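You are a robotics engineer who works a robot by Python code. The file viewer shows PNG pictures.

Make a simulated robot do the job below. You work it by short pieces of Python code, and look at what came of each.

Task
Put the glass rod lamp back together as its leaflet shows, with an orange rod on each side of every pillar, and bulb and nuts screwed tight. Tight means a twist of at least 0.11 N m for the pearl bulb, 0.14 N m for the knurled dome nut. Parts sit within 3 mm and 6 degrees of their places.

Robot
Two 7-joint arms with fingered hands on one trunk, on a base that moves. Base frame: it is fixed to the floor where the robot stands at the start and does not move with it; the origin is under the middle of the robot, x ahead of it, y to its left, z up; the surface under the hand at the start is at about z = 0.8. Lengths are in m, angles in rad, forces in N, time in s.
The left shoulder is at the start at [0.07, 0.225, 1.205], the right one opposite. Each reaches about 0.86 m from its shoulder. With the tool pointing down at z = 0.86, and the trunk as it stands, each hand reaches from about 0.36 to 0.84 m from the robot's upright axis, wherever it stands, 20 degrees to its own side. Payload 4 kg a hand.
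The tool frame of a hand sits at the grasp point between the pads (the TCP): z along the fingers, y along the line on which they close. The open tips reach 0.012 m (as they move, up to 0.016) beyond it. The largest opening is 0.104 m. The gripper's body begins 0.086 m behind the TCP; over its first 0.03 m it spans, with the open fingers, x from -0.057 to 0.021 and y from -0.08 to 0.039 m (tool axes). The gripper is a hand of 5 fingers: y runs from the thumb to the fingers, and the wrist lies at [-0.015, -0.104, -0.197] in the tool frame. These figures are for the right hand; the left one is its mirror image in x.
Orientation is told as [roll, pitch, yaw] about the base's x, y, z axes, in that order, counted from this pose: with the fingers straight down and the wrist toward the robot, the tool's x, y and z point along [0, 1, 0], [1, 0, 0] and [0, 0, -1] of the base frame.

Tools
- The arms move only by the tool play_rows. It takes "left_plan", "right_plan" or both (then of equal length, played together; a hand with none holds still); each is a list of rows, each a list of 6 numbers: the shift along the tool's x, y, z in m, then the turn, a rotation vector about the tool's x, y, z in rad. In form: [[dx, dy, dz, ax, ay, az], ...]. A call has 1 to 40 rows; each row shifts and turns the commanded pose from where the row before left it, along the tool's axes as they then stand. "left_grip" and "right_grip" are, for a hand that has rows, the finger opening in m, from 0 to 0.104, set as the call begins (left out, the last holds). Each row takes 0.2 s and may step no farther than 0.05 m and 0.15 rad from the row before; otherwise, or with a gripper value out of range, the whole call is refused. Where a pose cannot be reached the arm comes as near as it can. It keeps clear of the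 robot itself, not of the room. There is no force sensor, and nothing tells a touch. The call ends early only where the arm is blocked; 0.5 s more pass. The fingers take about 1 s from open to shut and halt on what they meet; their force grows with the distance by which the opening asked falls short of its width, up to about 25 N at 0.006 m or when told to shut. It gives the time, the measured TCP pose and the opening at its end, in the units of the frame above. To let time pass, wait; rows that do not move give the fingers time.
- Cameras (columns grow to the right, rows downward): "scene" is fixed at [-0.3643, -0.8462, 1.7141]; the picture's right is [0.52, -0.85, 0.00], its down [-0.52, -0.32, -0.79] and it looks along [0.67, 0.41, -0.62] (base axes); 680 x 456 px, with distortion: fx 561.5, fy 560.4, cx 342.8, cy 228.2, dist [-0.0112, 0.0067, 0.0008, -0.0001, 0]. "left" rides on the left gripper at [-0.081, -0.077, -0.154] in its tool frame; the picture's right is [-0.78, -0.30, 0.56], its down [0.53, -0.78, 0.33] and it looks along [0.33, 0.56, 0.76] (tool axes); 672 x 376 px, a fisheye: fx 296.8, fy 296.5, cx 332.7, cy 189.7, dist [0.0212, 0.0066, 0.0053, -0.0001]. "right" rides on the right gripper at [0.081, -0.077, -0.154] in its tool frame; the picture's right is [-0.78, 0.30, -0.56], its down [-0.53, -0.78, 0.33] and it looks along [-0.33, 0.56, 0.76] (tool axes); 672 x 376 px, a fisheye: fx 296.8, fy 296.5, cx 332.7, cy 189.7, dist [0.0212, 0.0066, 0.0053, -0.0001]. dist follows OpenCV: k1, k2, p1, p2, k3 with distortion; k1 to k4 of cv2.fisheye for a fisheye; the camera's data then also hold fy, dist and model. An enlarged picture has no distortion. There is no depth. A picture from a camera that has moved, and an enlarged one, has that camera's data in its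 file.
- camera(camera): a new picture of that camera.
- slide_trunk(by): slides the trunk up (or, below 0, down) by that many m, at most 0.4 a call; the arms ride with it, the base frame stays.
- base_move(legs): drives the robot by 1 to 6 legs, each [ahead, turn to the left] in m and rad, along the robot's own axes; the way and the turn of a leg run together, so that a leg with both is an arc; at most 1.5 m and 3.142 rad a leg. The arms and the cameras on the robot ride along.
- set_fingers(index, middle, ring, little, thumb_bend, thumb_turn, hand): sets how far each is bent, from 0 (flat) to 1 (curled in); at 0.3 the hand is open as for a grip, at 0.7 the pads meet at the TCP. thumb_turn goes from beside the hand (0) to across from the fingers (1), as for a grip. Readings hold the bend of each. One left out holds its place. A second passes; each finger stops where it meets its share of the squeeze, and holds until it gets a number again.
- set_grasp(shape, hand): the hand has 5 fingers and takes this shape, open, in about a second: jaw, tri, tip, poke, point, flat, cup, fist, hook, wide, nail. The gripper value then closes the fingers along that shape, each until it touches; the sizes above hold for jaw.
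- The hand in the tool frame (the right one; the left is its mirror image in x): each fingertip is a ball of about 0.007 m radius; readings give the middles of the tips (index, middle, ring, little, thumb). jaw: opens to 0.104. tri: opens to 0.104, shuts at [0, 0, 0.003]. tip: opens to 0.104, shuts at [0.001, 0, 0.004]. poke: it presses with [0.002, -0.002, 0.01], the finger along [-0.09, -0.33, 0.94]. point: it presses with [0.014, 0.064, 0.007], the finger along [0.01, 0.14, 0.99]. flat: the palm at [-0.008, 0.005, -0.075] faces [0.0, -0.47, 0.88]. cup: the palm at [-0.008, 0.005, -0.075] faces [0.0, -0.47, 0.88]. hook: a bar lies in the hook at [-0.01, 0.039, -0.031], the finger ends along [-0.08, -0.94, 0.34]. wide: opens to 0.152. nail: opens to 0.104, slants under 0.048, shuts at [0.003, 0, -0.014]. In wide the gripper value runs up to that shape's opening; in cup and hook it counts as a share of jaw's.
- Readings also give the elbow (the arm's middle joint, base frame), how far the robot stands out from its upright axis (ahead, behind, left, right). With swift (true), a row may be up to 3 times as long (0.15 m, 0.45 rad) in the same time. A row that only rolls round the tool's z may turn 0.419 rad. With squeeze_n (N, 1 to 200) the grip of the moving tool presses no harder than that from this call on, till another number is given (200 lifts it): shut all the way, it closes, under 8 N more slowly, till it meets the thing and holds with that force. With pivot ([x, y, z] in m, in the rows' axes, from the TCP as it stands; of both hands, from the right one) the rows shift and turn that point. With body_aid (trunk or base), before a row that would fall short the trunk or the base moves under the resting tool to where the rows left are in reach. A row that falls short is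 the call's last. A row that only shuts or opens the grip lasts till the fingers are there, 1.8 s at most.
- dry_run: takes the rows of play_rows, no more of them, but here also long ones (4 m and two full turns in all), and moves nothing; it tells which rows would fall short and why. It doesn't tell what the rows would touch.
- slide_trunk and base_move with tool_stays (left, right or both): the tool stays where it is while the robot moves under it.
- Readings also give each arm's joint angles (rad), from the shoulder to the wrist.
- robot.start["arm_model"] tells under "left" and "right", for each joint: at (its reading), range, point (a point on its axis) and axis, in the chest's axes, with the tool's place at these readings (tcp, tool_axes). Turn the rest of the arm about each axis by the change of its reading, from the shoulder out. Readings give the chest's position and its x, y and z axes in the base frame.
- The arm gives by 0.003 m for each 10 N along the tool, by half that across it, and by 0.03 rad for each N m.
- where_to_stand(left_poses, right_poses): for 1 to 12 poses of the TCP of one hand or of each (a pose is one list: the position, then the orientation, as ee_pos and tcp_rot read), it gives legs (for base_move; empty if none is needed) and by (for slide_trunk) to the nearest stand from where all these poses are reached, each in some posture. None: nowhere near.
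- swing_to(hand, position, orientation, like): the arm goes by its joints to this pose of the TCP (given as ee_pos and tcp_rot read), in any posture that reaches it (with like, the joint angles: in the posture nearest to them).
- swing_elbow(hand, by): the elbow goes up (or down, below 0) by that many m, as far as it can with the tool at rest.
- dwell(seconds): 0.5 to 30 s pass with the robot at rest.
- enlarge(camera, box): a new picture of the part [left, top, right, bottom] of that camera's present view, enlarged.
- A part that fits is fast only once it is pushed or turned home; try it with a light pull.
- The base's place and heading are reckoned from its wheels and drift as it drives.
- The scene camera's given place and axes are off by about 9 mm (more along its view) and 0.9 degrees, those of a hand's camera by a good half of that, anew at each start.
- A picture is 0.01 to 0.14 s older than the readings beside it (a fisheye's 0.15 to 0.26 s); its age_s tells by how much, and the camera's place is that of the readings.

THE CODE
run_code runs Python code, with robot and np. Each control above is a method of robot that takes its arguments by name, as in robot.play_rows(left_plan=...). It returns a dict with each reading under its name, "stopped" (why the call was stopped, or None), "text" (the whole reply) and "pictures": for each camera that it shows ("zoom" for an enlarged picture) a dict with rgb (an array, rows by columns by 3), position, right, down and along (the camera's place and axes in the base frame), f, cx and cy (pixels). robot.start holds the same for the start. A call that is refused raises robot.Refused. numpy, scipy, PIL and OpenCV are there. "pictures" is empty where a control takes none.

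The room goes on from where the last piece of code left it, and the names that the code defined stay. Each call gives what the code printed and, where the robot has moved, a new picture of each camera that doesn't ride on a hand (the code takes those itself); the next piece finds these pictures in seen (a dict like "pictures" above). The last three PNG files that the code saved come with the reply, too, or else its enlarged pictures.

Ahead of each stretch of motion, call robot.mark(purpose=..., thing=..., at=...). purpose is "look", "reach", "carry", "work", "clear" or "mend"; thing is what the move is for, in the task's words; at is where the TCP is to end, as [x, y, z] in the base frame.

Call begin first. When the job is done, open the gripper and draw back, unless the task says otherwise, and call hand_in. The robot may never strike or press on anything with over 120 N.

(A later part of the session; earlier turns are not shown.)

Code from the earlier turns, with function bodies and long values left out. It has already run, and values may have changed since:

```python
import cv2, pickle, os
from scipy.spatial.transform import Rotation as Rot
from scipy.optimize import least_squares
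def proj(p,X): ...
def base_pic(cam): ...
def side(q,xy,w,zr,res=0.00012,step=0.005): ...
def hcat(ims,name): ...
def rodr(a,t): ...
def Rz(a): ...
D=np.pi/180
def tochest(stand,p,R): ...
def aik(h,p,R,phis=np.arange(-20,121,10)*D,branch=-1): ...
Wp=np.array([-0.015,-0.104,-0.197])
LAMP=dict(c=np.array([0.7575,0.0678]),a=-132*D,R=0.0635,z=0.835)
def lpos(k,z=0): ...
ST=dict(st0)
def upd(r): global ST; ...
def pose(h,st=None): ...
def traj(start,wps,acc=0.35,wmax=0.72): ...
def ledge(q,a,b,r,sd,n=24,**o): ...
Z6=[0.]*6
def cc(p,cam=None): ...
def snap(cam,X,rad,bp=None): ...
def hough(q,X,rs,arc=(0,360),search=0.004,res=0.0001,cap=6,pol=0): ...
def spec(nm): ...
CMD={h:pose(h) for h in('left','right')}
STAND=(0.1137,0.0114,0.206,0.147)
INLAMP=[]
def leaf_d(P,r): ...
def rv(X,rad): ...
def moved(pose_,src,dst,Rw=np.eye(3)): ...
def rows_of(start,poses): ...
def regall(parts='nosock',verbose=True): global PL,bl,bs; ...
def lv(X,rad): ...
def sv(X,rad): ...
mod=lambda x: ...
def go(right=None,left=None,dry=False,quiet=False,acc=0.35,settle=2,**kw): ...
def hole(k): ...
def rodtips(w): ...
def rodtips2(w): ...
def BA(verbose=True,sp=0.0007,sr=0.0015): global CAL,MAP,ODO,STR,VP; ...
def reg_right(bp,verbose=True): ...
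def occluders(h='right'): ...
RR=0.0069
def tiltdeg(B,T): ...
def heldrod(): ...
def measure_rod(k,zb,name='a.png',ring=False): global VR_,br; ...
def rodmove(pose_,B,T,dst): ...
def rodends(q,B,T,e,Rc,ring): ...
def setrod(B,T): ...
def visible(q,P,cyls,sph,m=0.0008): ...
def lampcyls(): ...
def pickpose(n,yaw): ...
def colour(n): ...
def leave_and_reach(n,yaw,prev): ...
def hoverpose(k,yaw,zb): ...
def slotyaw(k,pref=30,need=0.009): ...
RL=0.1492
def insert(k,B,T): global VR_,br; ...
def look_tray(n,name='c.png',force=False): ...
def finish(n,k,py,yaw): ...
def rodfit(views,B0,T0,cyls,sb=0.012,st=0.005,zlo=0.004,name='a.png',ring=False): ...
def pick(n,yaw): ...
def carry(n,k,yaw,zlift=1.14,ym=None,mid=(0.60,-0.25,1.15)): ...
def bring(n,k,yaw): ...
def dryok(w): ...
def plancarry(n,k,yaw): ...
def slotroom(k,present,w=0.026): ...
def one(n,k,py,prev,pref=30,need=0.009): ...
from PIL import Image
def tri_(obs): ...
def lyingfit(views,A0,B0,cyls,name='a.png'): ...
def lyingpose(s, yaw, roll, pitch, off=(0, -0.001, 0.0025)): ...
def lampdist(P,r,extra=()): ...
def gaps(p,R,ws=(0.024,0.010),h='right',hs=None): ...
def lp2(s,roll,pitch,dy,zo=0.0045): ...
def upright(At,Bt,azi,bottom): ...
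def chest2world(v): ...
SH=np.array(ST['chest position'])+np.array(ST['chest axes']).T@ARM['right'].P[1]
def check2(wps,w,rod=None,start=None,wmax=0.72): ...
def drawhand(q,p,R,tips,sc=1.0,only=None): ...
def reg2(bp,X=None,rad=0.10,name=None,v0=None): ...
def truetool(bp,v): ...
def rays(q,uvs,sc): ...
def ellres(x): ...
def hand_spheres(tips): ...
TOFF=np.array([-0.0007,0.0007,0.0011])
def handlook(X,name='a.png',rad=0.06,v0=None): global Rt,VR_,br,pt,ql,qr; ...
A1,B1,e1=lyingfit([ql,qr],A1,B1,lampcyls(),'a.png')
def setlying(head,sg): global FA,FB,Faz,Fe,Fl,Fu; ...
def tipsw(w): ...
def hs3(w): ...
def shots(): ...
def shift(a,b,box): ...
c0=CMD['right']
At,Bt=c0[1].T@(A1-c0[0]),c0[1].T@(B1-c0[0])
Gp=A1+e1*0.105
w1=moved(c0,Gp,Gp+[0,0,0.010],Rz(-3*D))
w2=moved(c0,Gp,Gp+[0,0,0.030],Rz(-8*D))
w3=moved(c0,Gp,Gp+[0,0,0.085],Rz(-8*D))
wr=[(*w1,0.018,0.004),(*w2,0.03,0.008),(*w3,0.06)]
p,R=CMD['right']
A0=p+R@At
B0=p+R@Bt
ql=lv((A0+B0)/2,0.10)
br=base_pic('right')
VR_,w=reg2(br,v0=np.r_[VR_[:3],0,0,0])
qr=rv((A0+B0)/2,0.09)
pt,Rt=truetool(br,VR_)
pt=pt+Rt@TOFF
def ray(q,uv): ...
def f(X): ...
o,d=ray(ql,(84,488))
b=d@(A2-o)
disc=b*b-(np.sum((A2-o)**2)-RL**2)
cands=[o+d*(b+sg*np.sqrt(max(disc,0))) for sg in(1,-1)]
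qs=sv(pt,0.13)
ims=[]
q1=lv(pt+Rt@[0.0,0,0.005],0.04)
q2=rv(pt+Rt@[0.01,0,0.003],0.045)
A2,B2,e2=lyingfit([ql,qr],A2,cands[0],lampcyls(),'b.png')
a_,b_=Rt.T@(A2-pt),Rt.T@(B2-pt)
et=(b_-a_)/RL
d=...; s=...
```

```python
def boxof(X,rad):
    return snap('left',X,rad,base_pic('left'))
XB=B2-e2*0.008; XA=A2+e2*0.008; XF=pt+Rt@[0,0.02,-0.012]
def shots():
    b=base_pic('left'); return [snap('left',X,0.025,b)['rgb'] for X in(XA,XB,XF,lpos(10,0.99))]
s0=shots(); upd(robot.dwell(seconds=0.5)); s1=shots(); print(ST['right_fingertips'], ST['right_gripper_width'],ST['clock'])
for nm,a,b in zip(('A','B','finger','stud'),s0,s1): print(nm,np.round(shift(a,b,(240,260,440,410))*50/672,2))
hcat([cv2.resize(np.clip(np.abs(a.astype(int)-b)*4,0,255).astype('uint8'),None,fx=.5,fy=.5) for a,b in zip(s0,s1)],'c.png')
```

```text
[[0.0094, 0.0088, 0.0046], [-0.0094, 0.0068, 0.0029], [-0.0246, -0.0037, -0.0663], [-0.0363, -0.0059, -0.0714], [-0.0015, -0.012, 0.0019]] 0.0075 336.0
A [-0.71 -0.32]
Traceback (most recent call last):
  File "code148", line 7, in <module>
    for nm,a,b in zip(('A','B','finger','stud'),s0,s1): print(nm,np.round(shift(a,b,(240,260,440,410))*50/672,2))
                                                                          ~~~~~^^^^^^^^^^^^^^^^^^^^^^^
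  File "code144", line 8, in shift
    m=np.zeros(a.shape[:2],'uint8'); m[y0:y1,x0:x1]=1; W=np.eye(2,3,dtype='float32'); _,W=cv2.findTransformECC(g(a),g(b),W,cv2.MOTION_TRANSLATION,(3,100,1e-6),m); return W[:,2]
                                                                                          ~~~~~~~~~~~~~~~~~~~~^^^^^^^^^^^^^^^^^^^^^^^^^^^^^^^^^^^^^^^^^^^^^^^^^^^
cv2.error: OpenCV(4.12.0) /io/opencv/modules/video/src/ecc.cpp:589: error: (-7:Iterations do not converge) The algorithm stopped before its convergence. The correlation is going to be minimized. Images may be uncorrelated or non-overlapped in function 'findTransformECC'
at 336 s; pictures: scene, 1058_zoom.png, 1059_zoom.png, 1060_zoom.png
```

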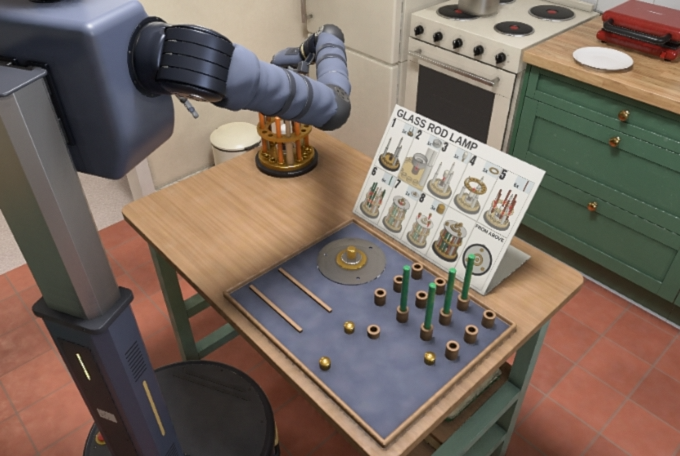

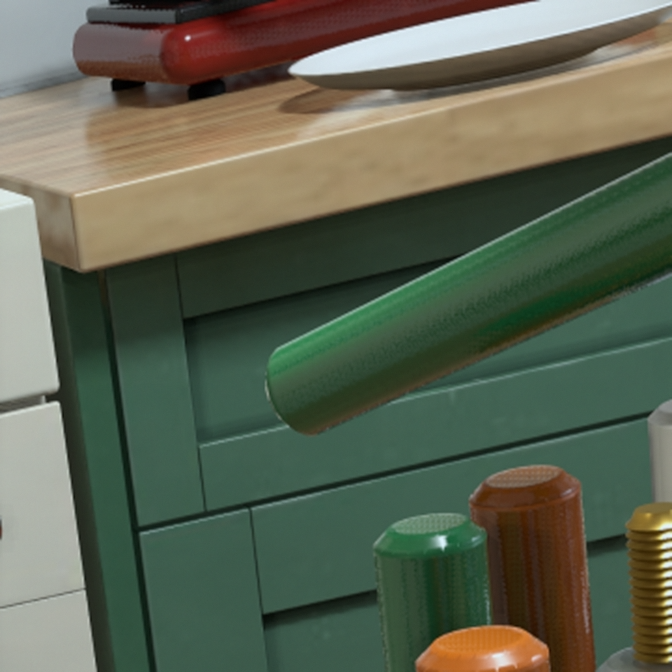

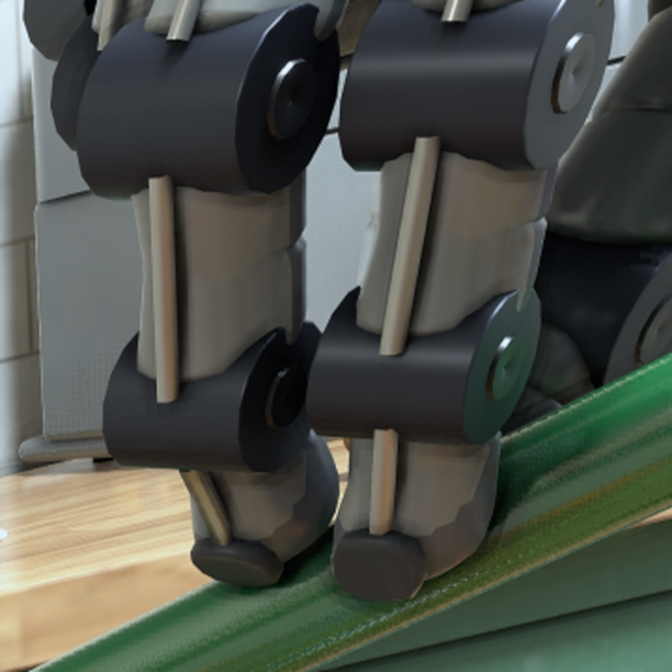

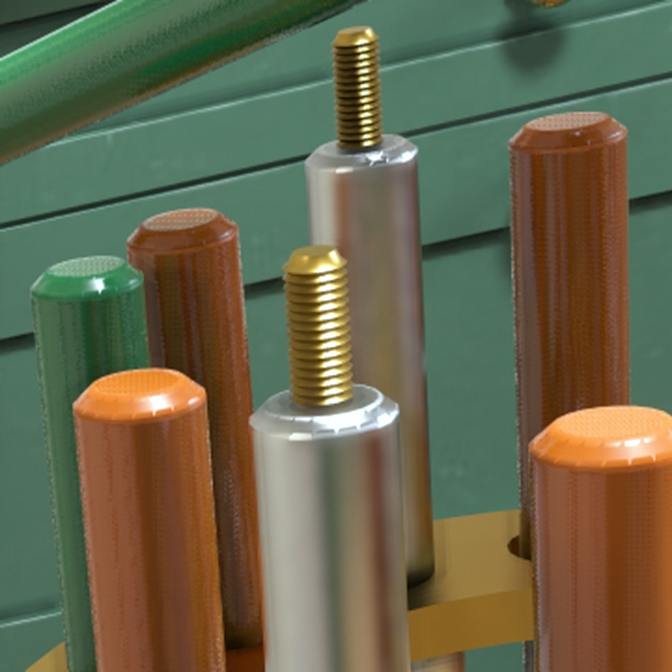

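```python
regall(verbose=False); ql=lv((A2+B2)/2,0.10); br=base_pic('right'); VR_,w=reg2(br,v0=np.r_[VR_[:3],0,0,0]); qr=rv((A2+B2)/2,0.09)
A3,B3,e3=lyingfit([ql,qr],A2,B2,lampcyls(),'b.png'); print(np.round((A3-A2)*1000,1),np.round((B3-B2)*1000,1),np.degrees(np.arctan2(e3[1],e3[0])),np.degrees(np.arcsin(e3[2])))
for nm,a,b in list(zip(('A','B','finger','stud'),s0,s1))[2:]: print(nm,np.round(shift(a,b,(240,260,440,410))*50/672,2))
hcat([cv2.addWeighted(a,0.5,b,0.5,0) for a,b in list(zip(s0,s1))[:2]],'a.png')
```

```text
scores [0.43 0.43 0.43 0.42 0.42] [ 0.0001  0.0016 -0.0012 -0.017   0.0077 -0.001 ]
fit [ 0.7259  0.0488  1.0464  0.0394 -0.0358] n 85 med px 0.29 inl 0.93
[0.6 0.9 1.5] [-1.3 -1.  -5.8] 22.59225384181371 -20.522080988899045
finger [-0.84 -0.07]
stud [ 0.02 -0.02]
at 336 s; pictures: b.png, a.png
```

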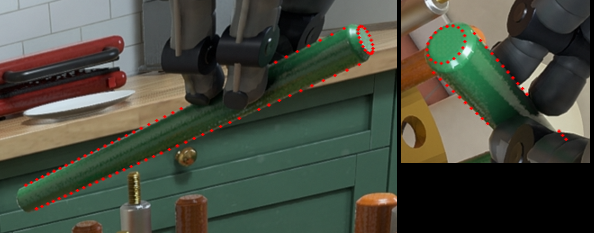

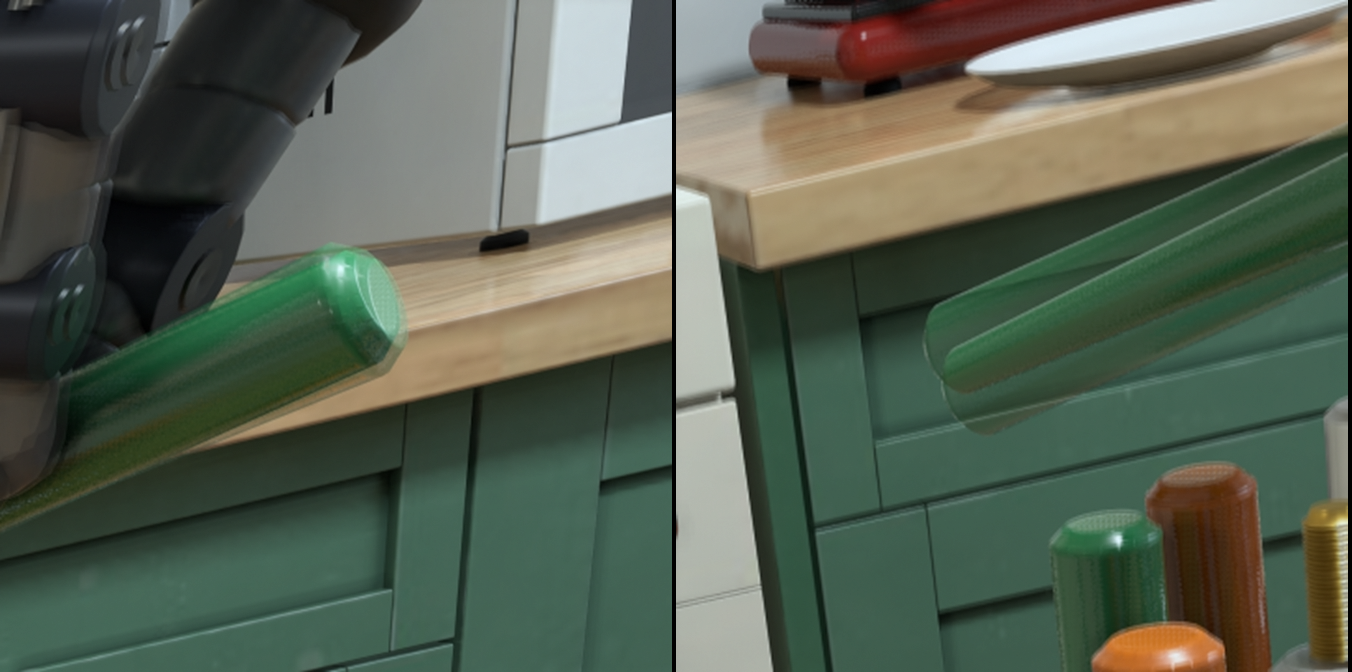

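```python
pt,Rt=truetool(br,np.array([0,0.0015,0,0,0,-0.002])); pt=pt+Rt@TOFF; print(np.round((pt-CMD['right'][0])*1000,1))
c0=CMD['right']; At,Bt=c0[1].T@(A3-c0[0]),c0[1].T@(B3-c0[0])
def slipped(deg):
    e=(B3-A3)/RL; piv=A3+e*0.035; M=rodr(np.cross([0,0,1.],e)/np.linalg.norm(np.cross([0,0,1.],e)),deg*D)
    return c0[1].T@(M@(A3-piv)+piv-c0[0]),c0[1].T@(M@(B3-piv)+piv-c0[0])
At5,Bt5=slipped(6); print(At,Bt,At5,Bt5)
for a in range(60,111,5):
    p,R=upright(At5,Bt5,a,lpos(3,0.8311)); W=p+R@Wp; o=aik('right',*tochest(STAND,p,R),branch=0)
    print(a,gaps(p,R,ws=(0.024,0.004))[:4],'wrist',np.round(W,2),round(np.linalg.norm(W-SH),3),'leaf',round(leaf_d(W[None],0.055)[0],3),round(max([b[0] for b in o]),2) if o else -1)
def tiltprof(wr,A,B):
    tr=traj(c0,wr,acc=0.8,wmax=0.745); t=[np.degrees(np.arcsin((R@(A-B))[2]/RL)) for p,R in tr]; print(np.round(t).astype(int).tolist(),'int cos',round(float(np.sum(np.cos(np.radians(t)))*0.2),2)); print('Bz',np.round([(p+R@B)[2] for p,R in tr],3).tolist())
pH,RH=upright(At5,Bt5,80,np.r_[hole(3)[:2],1.02])
tiltprof([(pH,RH,0.2)],At5,Bt5)
for a,xy in((120,(0.76,0.03)),(140,(0.75,0.04)),(160,(0.73,0.05))):
    p1,R1=upright(At5,Bt5,a,np.r_[xy,1.045]); wr=[(p1,R1,0.22,0.04),(pH,RH,0.2)]; print(a); tiltprof(wr,At5,Bt5); check2(wr,0.004,rod=(At5,Bt5)); print(dryok(wr))
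```

```text
[ 0.7  0.1 -0.8]
[ 0.0353 -0.0063 -0.0162] [-0.0865  0.0074  0.0688] [ 0.0332 -0.0051 -0.019 ] [-0.0798  0.0035  0.078 ]
60 [(-10.1, 'r1', 'th'), (7.4, 'ring', 'f1'), (10.7, 'r4', 'f0'), (13.4, 'P0', 'th')] wrist [ 0.63 -0.07  1.07] 0.503 leaf 0.178 0.85
65 [(-5.7, 'r1', 'th'), (7.4, 'ring', 'f1'), (9.7, 'r4', 'f0'), (18.1, 'P0', 'th')] wrist [ 0.63 -0.09  1.07] 0.507 leaf 0.162 0.9
70 [(-2.2, 'r1', 'th'), (7.4, 'ring', 'f1'), (8.6, 'r4', 'f0'), (22.8, 'P0', 'th')] wrist [ 0.64 -0.1   1.07] 0.512 leaf 0.147 0.96
75 [(1.6, 'r1', 'th'), (7.4, 'ring', 'f1'), (7.6, 'r4', 'f0'), (27.1, 'P0', 'th')] wrist [ 0.66 -0.11  1.07] 0.518 leaf 0.131 1.01
80 [(5.1, 'r1', 'th'), (6.5, 'r4', 'f0'), (7.4, 'ring', 'f1'), (31.1, 'P0', 'th')] wrist [ 0.67 -0.12  1.07] 0.527 leaf 0.116 1.04
85 [(5.3, 'r4', 'f0'), (7.4, 'ring', 'f1'), (8.2, 'r1', 'th'), (30.4, 'P5', 'f0')] wrist [ 0.68 -0.14  1.07] 0.536 leaf 0.102 1.07
90 [(3.4, 'r4', 'f0'), (7.4, 'ring', 'f1'), (10.9, 'r1', 'th'), (28.5, 'P5', 'f0')] wrist [ 0.69 -0.15  1.07] 0.547 leaf 0.087 1.06
95 [(1.5, 'r4', 'f0'), (7.4, 'ring', 'f1'), (13.5, 'r1', 'th'), (26.6, 'P5', 'f0')] wrist [ 0.71 -0.15  1.07] 0.558 leaf 0.074 1.05
100 [(-0.5, 'r4', 'f0'), (7.2, 'ring', 'f1'), (16.1, 'r1', 'th'), (24.8, 'P5', 'f0')] wrist [ 0.72 -0.16  1.07] 0.571 leaf 0.062 0.99
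105 [(-2.4, 'r4', 'f0'), (7.0, 'ring', 'f1'), (18.9, 'r1', 'th'), (23.1, 'P5', 'f0')] wrist [ 0.74 -0.17  1.07] 0.584 leaf 0.051 0.93
110 [(-4.3, 'r4', 'f0'), (6.9, 'ring', 'f1'), (21.5, 'P5', 'f0'), (21.7, 'r1', 'th')] wrist [ 0.76 -0.17  1.07] 0.598 leaf 0.043 0.81
[28, 32, 35, 39, 43, 48, 52, 57, 62, 67, 72, 77, 82, 87, 90] int cos 1.49
Bz [0.984, 0.985, 0.986, 0.986, 0.987, 0.988, 0.99, 0.992, 0.994, 0.997, 1.001, 1.005, 1.01, 1.016, 1.02]
120
[29, 34, 40, 45, 51, 57, 63, 69, 75, 81, 86, 89, 90, 90, 90, 90, 90] int cos 1.14
Bz [0.984, 0.986, 0.989, 0.992, 0.996, 1.001, 1.006, 1.013, 1.02, 1.029, 1.038, 1.041, 1.038, 1.033, 1.028, 1.023, 1.02]
18 rows; hand 54.0 ('P0', 'th', 0) rod -6.5 ('P5', 4) leaflet 0.166 wrist 0.453 0.564
True
140
code150:11: RuntimeWarning: invalid value encountered in arcsin
  tr=traj(c0,wr,acc=0.8,wmax=0.745); t=[np.degrees(np.arcsin((R@(A-B))[2]/RL)) for p,R in tr]; print(np.round(t).astype(int).tolist(),'int cos',round(float(np.sum(np.cos(np.radians(t)))*0.2),2)); print('Bz',np.round([(p+R@B)[2] for p,R in tr],3).tolist())
code150:11: RuntimeWarning: invalid value encountered in cast
  tr=traj(c0,wr,acc=0.8,wmax=0.745); t=[np.degrees(np.arcsin((R@(A-B))[2]/RL)) for p,R in tr]; print(np.round(t).astype(int).tolist(),'int cos',round(float(np.sum(np.cos(np.radians(t)))*0.2),2)); print('Bz',np.round([(p+R@B)[2] for p,R in tr],3).tolist())
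[30, 37, 44, 51, 58, 65, 72, 79, 86, 89, 90, 90, 90, 90, 90, -9223372036854775808, 90] int cos nan
Bz [0.984, 0.987, 0.99, 0.994, 1.0, 1.007, 1.016, 1.026, 1.037, 1.042, 1.04, 1.036, 1.033, 1.029, 1.025, 1.022, 1.02]
19 rows; hand 54.3 ('P0', 'th', 0) rod 1.0 ('P5', 4) leaflet 0.17 wrist 0.453 0.584
True
160
[30, 38, 46, 53, 61, 69, 76, 84, 89, 90, 90, 90, -9223372036854775808, 90, 90, 90, 90, 90, 90] int cos nan
Bz [0.984, 0.986, 0.99, 0.995, 1.002, 1.011, 1.021, 1.033, 1.041, 1.042, 1.039, 1.037, 1.034, 1.032, 1.029, 1.026, 1.024, 1.021, 1.02]
20 rows; hand 54.4 ('P0', 'th', 0) rod 0.1 ('r6', 2) leaflet 0.172 wrist 0.453 0.622
True
at 336 s; pictures: scene
```

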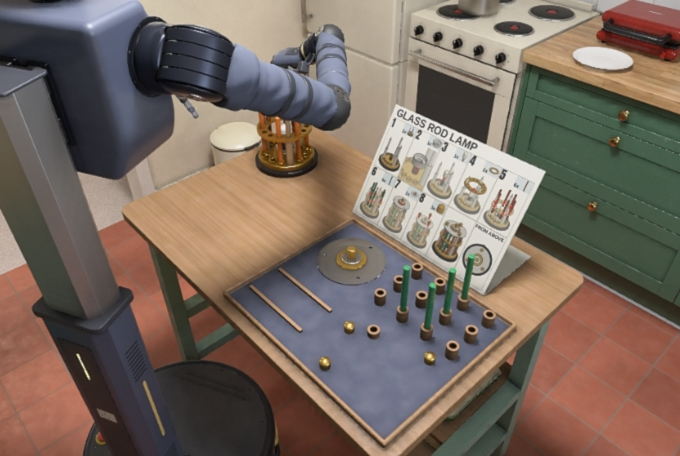

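```python
import warnings; warnings.filterwarnings('ignore')
def slerp(A,B,f): return A@Rot.from_rotvec(Rot.from_matrix(A.T@B).as_rotvec()*f).as_matrix()
pH,RH=upright(At5,Bt5,83,np.r_[hole(3)[:2],1.02])
p1,R1=upright(At5,Bt5,140,np.r_[0.755,0.045,1.04]); pm=c0[0]+(p1-c0[0])*np.array([0.35,0.3,0.72]); Rm=slerp(c0[1],R1,0.42)
wr=[(pm,Rm,0.2,0.03),(p1,R1,0.2,0.04),(pH,RH,0.2)]
tiltprof(wr,At5,Bt5)
tr=traj(c0,wr,acc=0.6,wmax=0.745)
for deg in(0,6,14):
    A_,B_=slipped(deg); o=[]
    for p,R in tr: o.append(round(min(v.min() for k,v in lampdist(np.linspace(A_,B_,25)@R.T+p,np.full(25,0.007)).items())*1000))
    print(deg,o)
rowsU=rows_of(c0,tr); print(len(rowsU),np.round(np.linalg.norm(np.array(rowsU)[:,3:],axis=1),3),np.round(np.linalg.norm(np.array(rowsU)[:,:3],axis=1),3))
check2(wr,0.004); print(robot.dry_run(right_plan=rowsU)['text'][:300])
for p,R in tr[::3]:
    o=aik('right',*tochest(STAND,p,R),phis=np.array([30,50,70])*D,branch=0); print([(round(b[1]/D),np.round(b[2][3:],1).tolist()) for b in o if b[2][5]<0 and abs(b[2][2]+0.8)<1.5])
```

```text
[30, 37, 43, 50, 57, 64, 71, 78, 85, 89, 90, 90, 90, 90, 90, 90, 90] int cos 0.93
Bz [0.988, 0.999, 1.01, 1.021, 1.026, 1.026, 1.028, 1.031, 1.035, 1.038, 1.036, 1.033, 1.03, 1.027, 1.024, 1.022, 1.02]
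0 [19, 24, 25, 27, 28, 28, 34, 44, 57, 55, 55, 55, 52, 48, 45, 43, 43]
6 [8, 13, 17, 19, 23, 28, 37, 50, 52, 49, 49, 50, 51, 48, 43, 39, 38]
14 [-5, -3, 10, 15, 25, 35, 47, 50, 45, 44, 44, 46, 48, 52, 46, 39, 37]
17 [0.064 0.141 0.149 0.149 0.149 0.149 0.149 0.149 0.146 0.131 0.14  0.149 0.149 0.149 0.149 0.141 0.064] [0.009 0.02  0.021 0.02  0.013 0.007 0.007 0.007 0.006 0.005 0.007 0.008 0.008 0.008 0.008 0.008 0.003]
19 rows; hand 56.0 ('P0', 'th', 0) rod 1000 () leaflet 0.171 wrist 0.459 0.589
every row is in reach
right fingertips at the last pose, as now bent (base frame): [[0.807, 0.015, 1.135], [0.802, 0.003, 1.122], [0.782, -0.057, 1.156], [0.778, -0.068, 1.15], [0.785, 0.011, 1.13]]
[(30, [1.1, 1.3, -1.3, -1.3]), (50, [1.1, 1.6, -1.2, -1.3]), (70, [1.1, 2.0, -1.0, -1.3])]
[(30, [1.0, 1.4, -1.4, -0.8]), (50, [1.0, 1.7, -1.3, -0.8]), (70, [1.0, 2.0, -1.1, -0.9])]
[(30, [0.9, 1.5, -1.5, -0.4]), (50, [0.9, 1.8, -1.3, -0.4]), (70, [0.9, 2.1, -1.2, -0.5])]
[(30, [1.0, 1.5, -1.4, 0.0]), (50, [1.0, 1.8, -1.3, -0.0]), (70, [1.0, 2.1, -1.1, -0.1])]
[(30, [1.4, 1.2, -1.2, 0.5]), (50, [1.4, 1.5, -1.0, 0.5]), (70, [1.4, 1.7, -0.7, 0.5])]
[(30, [1.6, 0.7, -1.1, 1.0]), (50, [1.6, 0.9, -0.9, 1.3]), (70, [1.6, 0.9, -0.7, 1.5])]
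at 336 s; pictures: scene
```

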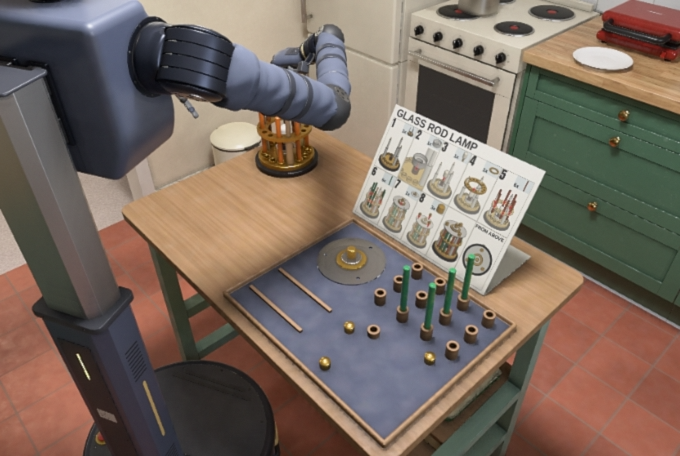

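```python
pH,RH=upright(At5,Bt5,83,np.r_[hole(3)[:2],1.002]); wr=[(pm,Rm,0.2,0.03),(p1,R1,0.2,0.04),(pH,RH,0.2)]
rowsU=rows_of(c0,traj(c0,wr,acc=0.6,wmax=0.74))+[Z6]*2
robot.mark(purpose='mend',thing='green rod',at=[float(a) for a in upright(At5,Bt5,83,lpos(3,0.8311))[0]])
r=upd(robot.play_rows(right_plan=rowsU)); CMD['right']=(pH,RH); print(r['stopped'],ST['right_gripper_width'],ST['right_fingertips'],np.round((pose('right')[0]-pH)*1000,1),ST['right_joint angles'],ST['clock'])
regall(verbose=False); p,R=CMD['right']; A0=p+R@At5; B0=p+R@Bt5; M=(A0+B0)/2; ql=lv(M,0.10); qs=sv(M,0.11); br=base_pic('right'); qr=cc(snap('right',M+[0,0,0.02],0.08,br))
ims=[]
for q in(ql,qs,qr):
    im=q['rgb'].copy()
    for sd in(1,-1):
        for u in proj(q,ledge(q,A0,B0,RR,sd,30)[1]): cv2.circle(im,(int(u[0]),int(u[1])),1,(255,0,0),-1)
    ims.append(im)
hcat(ims,'b.png')
```

```text
None 0.0 [[0.0075, 0.0025, 0.0039], [-0.0095, 0.0004, 0.0018], [-0.0246, -0.0037, -0.0663], [-0.0365, -0.005, -0.0711], [0.0003, -0.0019, 0.0006]] [-0.  -0.2  1.1] [0.756, 0.682, -0.735, 1.66, 0.756, -0.86, 1.396] 340.2
at 340 s; pictures: scene
```

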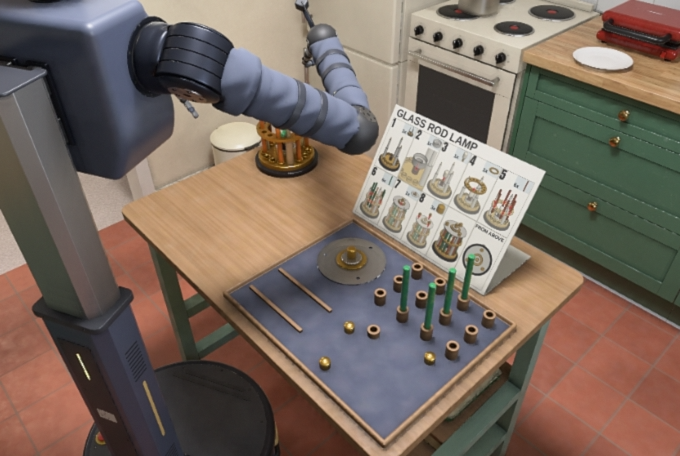

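```python
M=np.r_[LAMP['c'],0.91]; ql=lv(M,0.13); qs=sv(M,0.13)
Image.fromarray(cv2.resize(ql['rgb'],None,fx=1.4,fy=1.4,interpolation=cv2.INTER_CUBIC)).save('a.png'); Image.fromarray(cv2.resize(qs['rgb'],None,fx=1.4,fy=1.4,interpolation=cv2.INTER_CUBIC)).save('b.png'); Image.fromarray(br['rgb']).save('c.png')
```

```text
at 340 s; pictures: a.png, b.png, c.png
```

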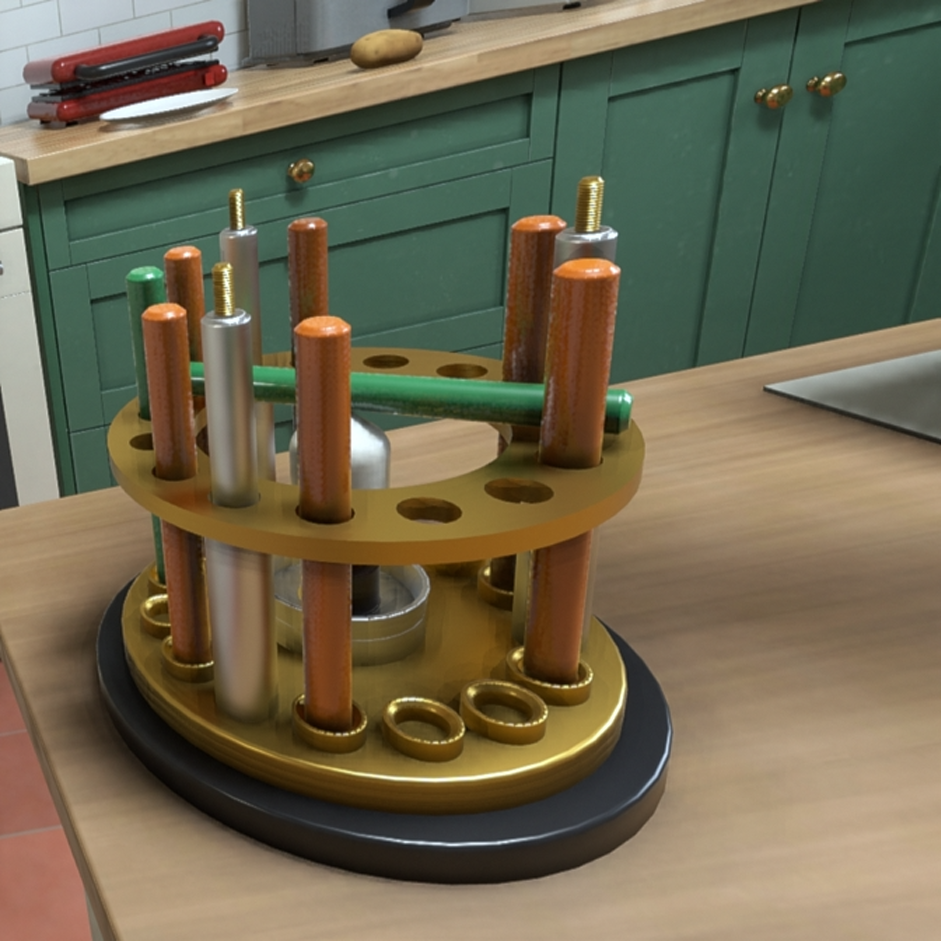

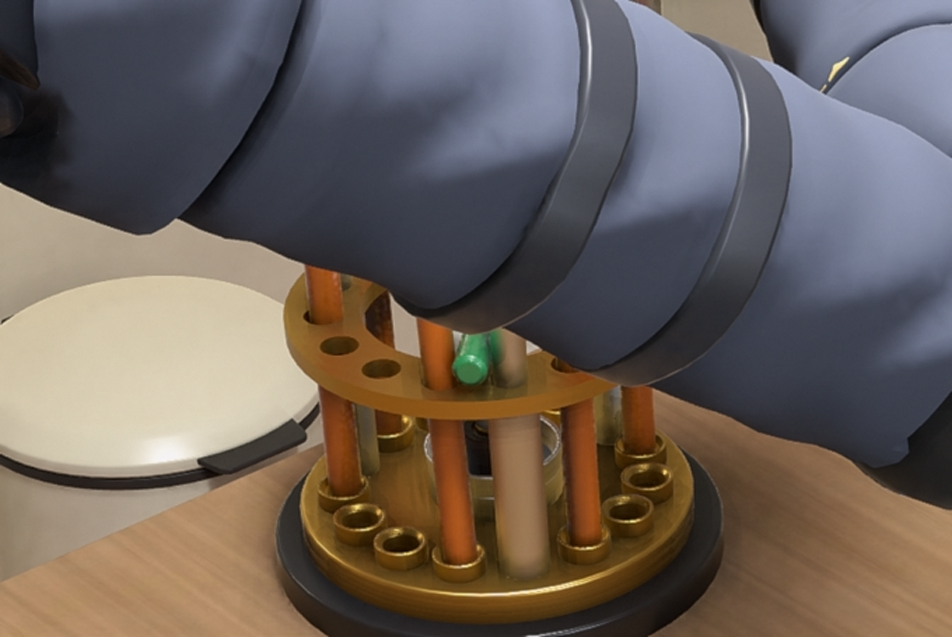

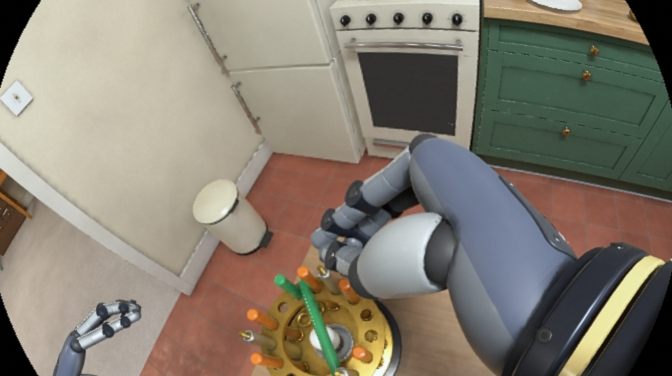

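```python
VR_,w=reg2(br,v0=np.zeros(6)); Mr=np.array([0.765,0.066,0.93])
ql=lv(Mr,0.10); qs=sv(Mr,0.09); qr=rv(Mr,0.10)
Image.fromarray(cv2.resize(ql['rgb'],None,fx=1.5,fy=1.5,interpolation=cv2.INTER_CUBIC)).save('a.png'); Image.fromarray(cv2.resize(qr['rgb'],None,fx=1.5,fy=1.5,interpolation=cv2.INTER_CUBIC)).save('c.png')
A0=np.array([0.700,0.029,0.927]); e=np.array([np.cos(29*D),np.sin(29*D),0.04]); B0=A0+e/np.linalg.norm(e)*RL
for q in(ql,qs,qr): print(proj(q,np.array([A0,B0]))*1.5)
Image.fromarray(cv2.resize(qs['rgb'],None,fx=1.5,fy=1.5,interpolation=cv2.INTER_CUBIC)).save('b.png')
```

```text
scores [0.45 0.45 0.44 0.16 0.16] [-0.0009  0.0009 -0.001   0.0004 -0.      0.0016]
[[812.2054 541.2594]
 [110.2747 467.3771]]
[[479.1572 494.1692]
 [552.7687 203.2169]]
[[666.6806 995.0234]
 [415.8626 246.3575]]
at 340 s; pictures: a.png, c.png, b.png
```

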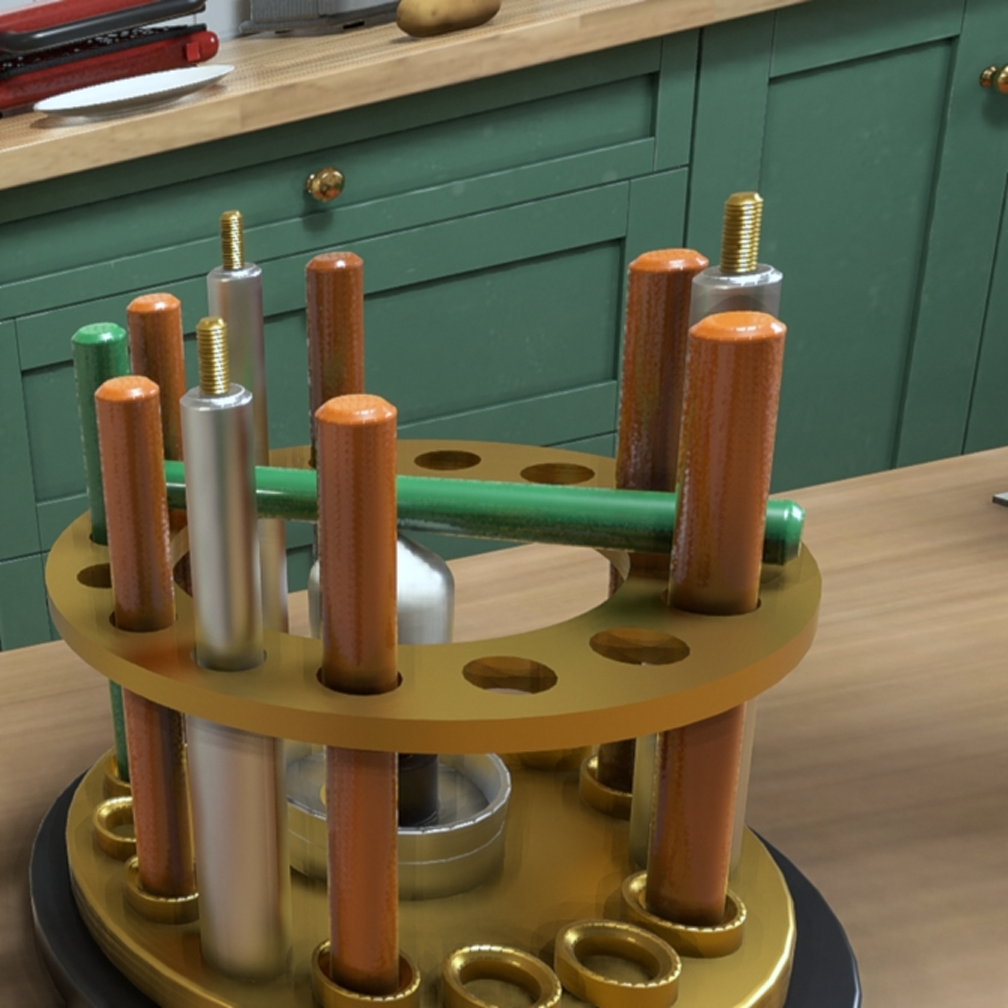

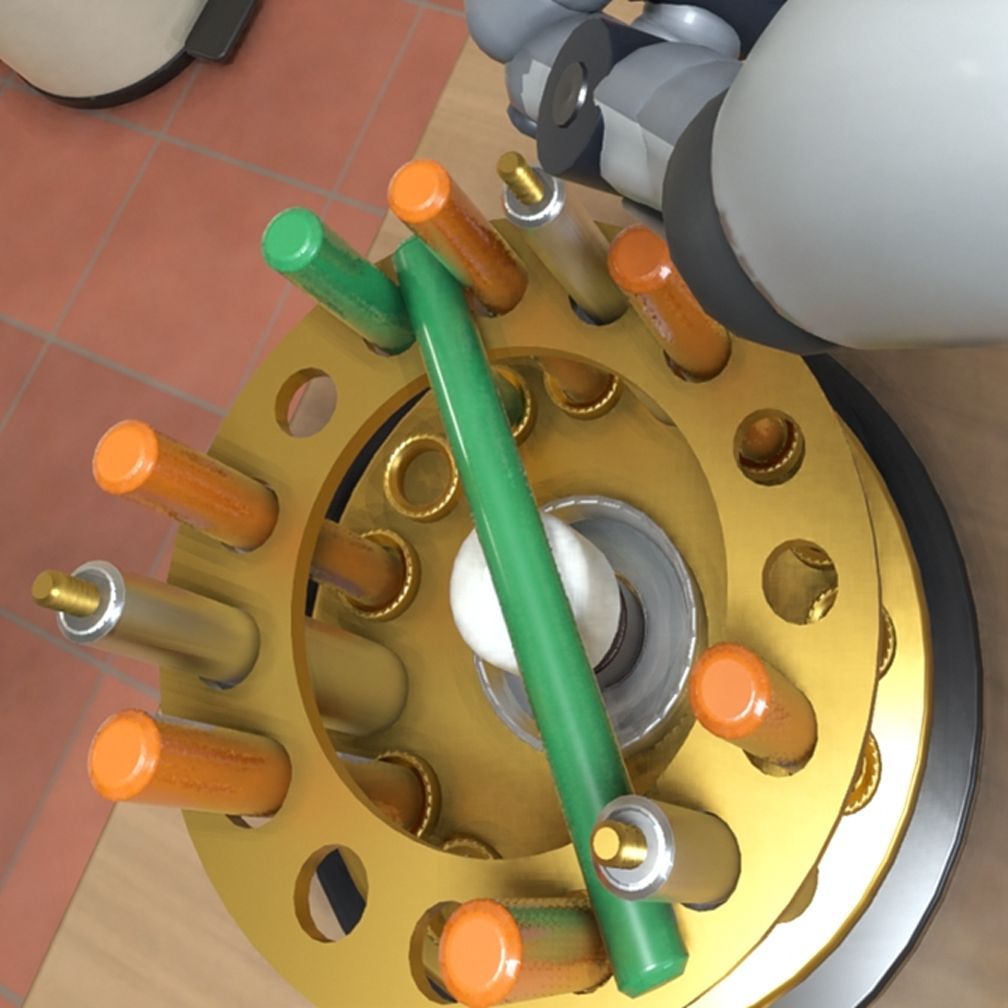

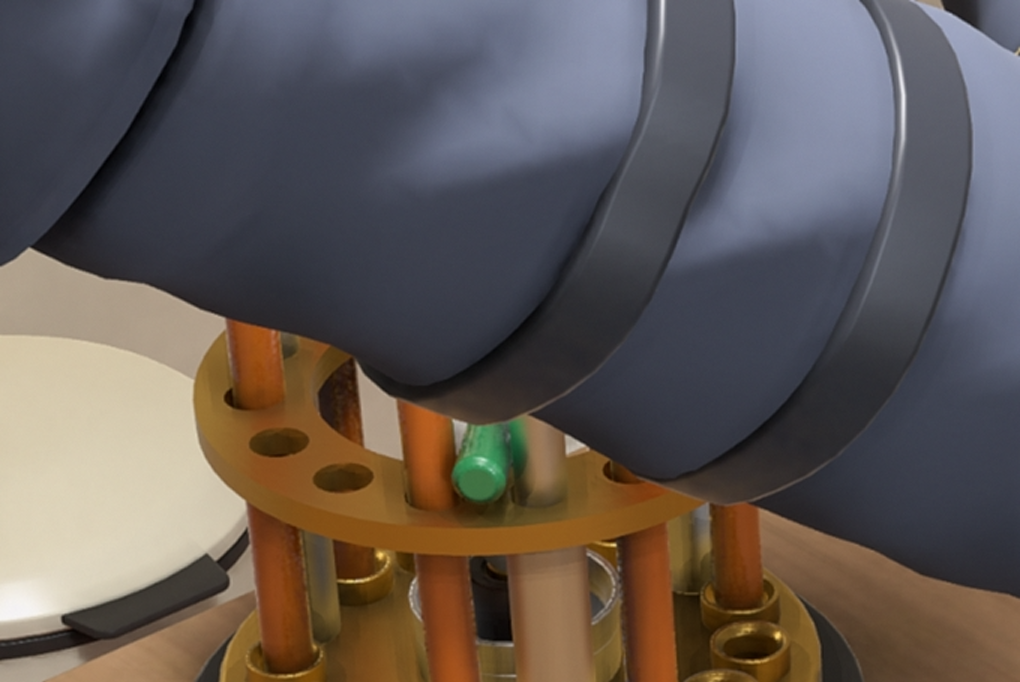

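```python
A0,r1=tri_([(ql,np.array([800,535])/1.5),(qr,np.array([654,982])/1.5),(qs,np.array([479,480])/1.5)]); print(A0,r1)
e=np.array([np.cos(29*D),np.sin(29*D),0.0]); B0=A0+e*RL
FA,FB,Fe=lyingfit([ql,qr,qs],A0,B0,lampcyls(),'a.png'); print(FA,FB,Fe,np.degrees(np.arctan2(Fe[1],Fe[0])),np.degrees(np.arcsin(Fe[2])))
Fu=np.r_[Fe[:2]/np.linalg.norm(Fe[:2]),0]; Fl=np.cross([0,0,1.],Fu); Faz=np.arctan2(Fu[1],Fu[0])
for k in range(15):
    d=lpos(k)-FA; print(k,'*' if k in INLAMP or k%5==0 else ' ',np.round(d@Fu*1000,1),np.round(d@Fl*1000,1))
d=np.r_[LAMP['c'],0]-FA; print('centre',d@Fu,d@Fl)
for k in INLAMP:
    Xf,r,s=hough(qr,lpos(k,0.980),search=0.006,**spec('rodL')); print(k,np.round((Xf-lpos(k))[:2]*1000,1),round(s,2))
hcat([side(ql,lpos(k),0.011,(0.96,1.0),0.00012) for k in INLAMP],'b.png')
```

```text
[0.7016 0.0308 0.9291] [-1.2954 -1.6304  0.9366  0.4909 -1.5573  1.6993]
fit [0.7013 0.0304 0.9291 0.0504 0.0001] n 77 med px 0.23 inl 0.95
[0.7013 0.0304 0.9291] [0.832  0.1024 0.9293] [0.8758 0.4827 0.0014] 28.862100988273642 0.08060253494979701
0 * 15.0 -13.7
1 * 28.4 -36.7
2   50.0 -52.3
3   76.2 -57.8
4 * 102.3 -52.2
5 * 123.8 -36.4
6 * 137.1 -13.2
7 * 139.8 13.3
8   131.4 38.7
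9 * 113.5 58.5
10 * 89.1 69.2
11 * 62.4 69.2
12   38.0 58.2
13   20.2 38.3
14 * 12.1 12.9
centre 0.07594273424391139 0.0063966514861031045
6 [ 0.4 -0.6] 0.79
9 [-0.6 -0.4] 0.77
4 [-0.1  0.7] 0.72
11 [ 0.4 -1. ] 0.82
1 [0.3 0.1] 0.83
14 [-1.4  2. ] 0.86
7 [-1.   1.1] 0.78
at 340 s; pictures: a.png, b.png
```

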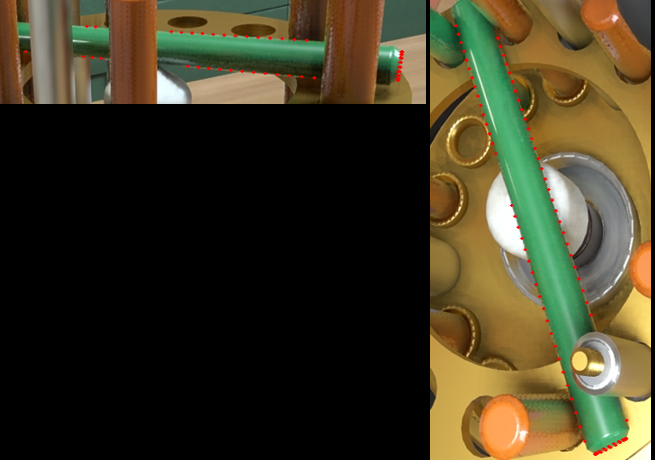

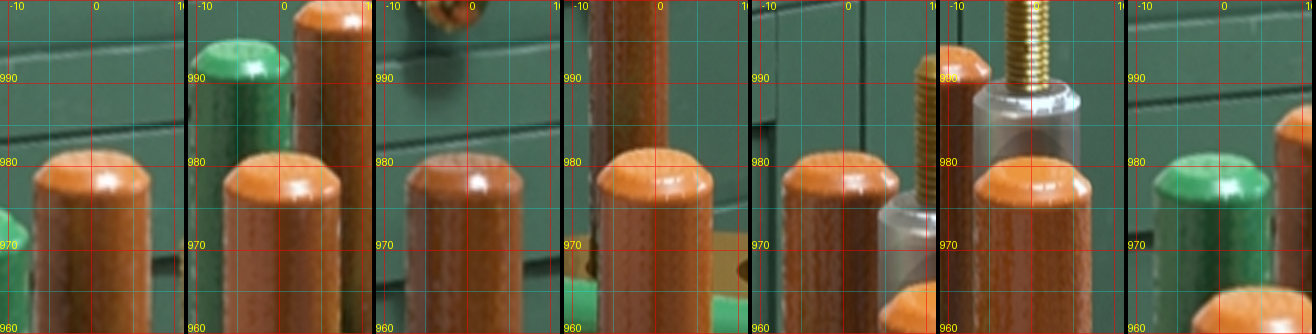

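```python
res=[]
for s in(0.054,0.057,0.060,0.063,0.067,0.072):
    best=[]
    for roll in(-3,0,3,6):
        for pitch in range(-24,1,4):
            for dy in(-6,-3,0,3):
                p,R=lp2(s,roll,pitch,dy,0.001); W=p+R@Wp; d=np.linalg.norm(W-SH+[0,0,0.18])
                if d>0.632: continue
                g=gaps(p,R,ws=(0.023,0.009)); best.append((min(a[0]+(2.5 if a[1] in('ring','bulb') else 0) for a in g)-0.1*abs(roll)-0.1*abs(dy),roll,pitch,dy,round(d,3),g[:5]))
    for b in sorted(best,key=lambda a:-a[0])[:3]: print(s,np.round(b[0],1),b[1:])
```

```text
0.054 5.5 (0, -16, 3, np.float64(0.627), [(4.4, 'bulb', 'f1'), (5.8, 'r1', 'th'), (8.7, 'ring', 'th'), (14.9, 'r11', 'f1'), (15.6, 'r14', 'f0')])
0.054 5.2 (-3, -12, 3, np.float64(0.632), [(3.3, 'bulb', 'f1'), (6.9, 'r1', 'th'), (9.8, 'ring', 'th'), (12.1, 'r11', 'f1'), (16.6, 'r14', 'f0')])
0.054 5.2 (3, -24, 3, np.float64(0.63), [(5.8, 'bulb', 'th'), (5.8, 'r1', 'th'), (5.8, 'ring', 'th'), (12.5, 'r14', 'f0'), (14.7, 'P0', 'palm')])
0.057 6.4 (3, -24, 0, np.float64(0.628), [(4.2, 'bulb', 'th'), (6.1, 'ring', 'th'), (7.0, 'r1', 'th'), (12.8, 'r4', 'f3'), (16.5, 'P5', 'f3')])
0.057 5.9 (3, -20, 3, np.float64(0.627), [(4.3, 'bulb', 'f1'), (6.5, 'r1', 'th'), (8.4, 'ring', 'th'), (15.9, 'r14', 'f0'), (18.0, 'r11', 'f1')])
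0.057 5.8 (0, -24, -3, np.float64(0.631), [(3.6, 'bulb', 'f1'), (5.9, 'ring', 'th'), (6.2, 'r1', 'th'), (8.9, 'r4', 'f3'), (12.8, 'P5', 'palm')])
0.06 5.0 (3, -20, 0, np.float64(0.626), [(2.8, 'bulb', 'f1'), (7.0, 'r1', 'th'), (8.7, 'ring', 'th'), (15.6, 'P5', 'f3'), (15.9, 'r4', 'f3')])
0.06 4.6 (3, -24, -3, np.float64(0.626), [(2.7, 'bulb', 'th'), (6.5, 'ring', 'th'), (7.4, 'r1', 'th'), (9.9, 'r4', 'f3'), (13.1, 'P5', 'f3')])
0.06 4.6 (3, -24, 0, np.float64(0.631), [(2.4, 'bulb', 'th'), (6.9, 'ring', 'th'), (8.8, 'r1', 'th'), (11.7, 'r4', 'f3'), (13.9, 'P5', 'f3')])
0.063 3.7 (6, -16, 0, np.float64(0.615), [(1.8, 'bulb', 'f1'), (5.7, 'r1', 'th'), (11.1, 'ring', 'th'), (15.6, 'r11', 'f1'), (17.5, 'P5', 'f3')])
0.063 3.6 (3, -20, -3, np.float64(0.624), [(1.7, 'bulb', 'th'), (7.6, 'r1', 'th'), (9.0, 'ring', 'th'), (12.1, 'P5', 'f3'), (13.4, 'r4', 'f3')])
0.063 3.6 (3, -16, 3, np.float64(0.628), [(1.7, 'bulb', 'f1'), (9.6, 'r1', 'th'), (11.5, 'ring', 'th'), (15.3, 'r11', 'f1'), (16.9, 'P5', 'f3')])
0.067 2.6 (3, -16, 0, np.float64(0.627), [(0.4, 'bulb', 'th'), (11.1, 'r1', 'th'), (11.9, 'ring', 'th'), (12.6, 'P5', 'f3'), (16.8, 'r11', 'f1')])
0.067 2.5 (0, -16, -3, np.float64(0.63), [(0.3, 'bulb', 'f1'), (9.5, 'P5', 'f3'), (11.8, 'ring', 'th'), (12.5, 'r1', 'th'), (14.2, 'r7', 'f3')])
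0.067 2.5 (3, -16, -3, np.float64(0.622), [(0.6, 'bulb', 'th'), (9.7, 'r1', 'th'), (11.2, 'P5', 'f3'), (11.7, 'ring', 'th'), (16.6, 'r7', 'f3')])
0.072 2.2 (6, -8, 0, np.float64(0.612), [(0.3, 'bulb', 'f1'), (11.3, 'P10', 'f1'), (12.0, 'r1', 'th'), (13.0, 'r11', 'f1'), (14.2, 'r7', 'f3')])
0.072 2.1 (0, -12, -3, np.float64(0.63), [(-0.1, 'bulb', 'th'), (8.6, 'r7', 'f3'), (9.4, 'r6', 'f3'), (9.6, 'P5', 'f3'), (13.4, 'P10', 'f1')])
0.072 2.1 (3, -8, 0, np.float64(0.622), [(-0.1, 'bulb', 'f1'), (10.7, 'P10', 'f1'), (11.7, 'r7', 'f3'), (12.3, 'r6', 'f3'), (13.9, 'r11', 'f1')])
at 340 s; pictures: none, as the robot has not moved
```

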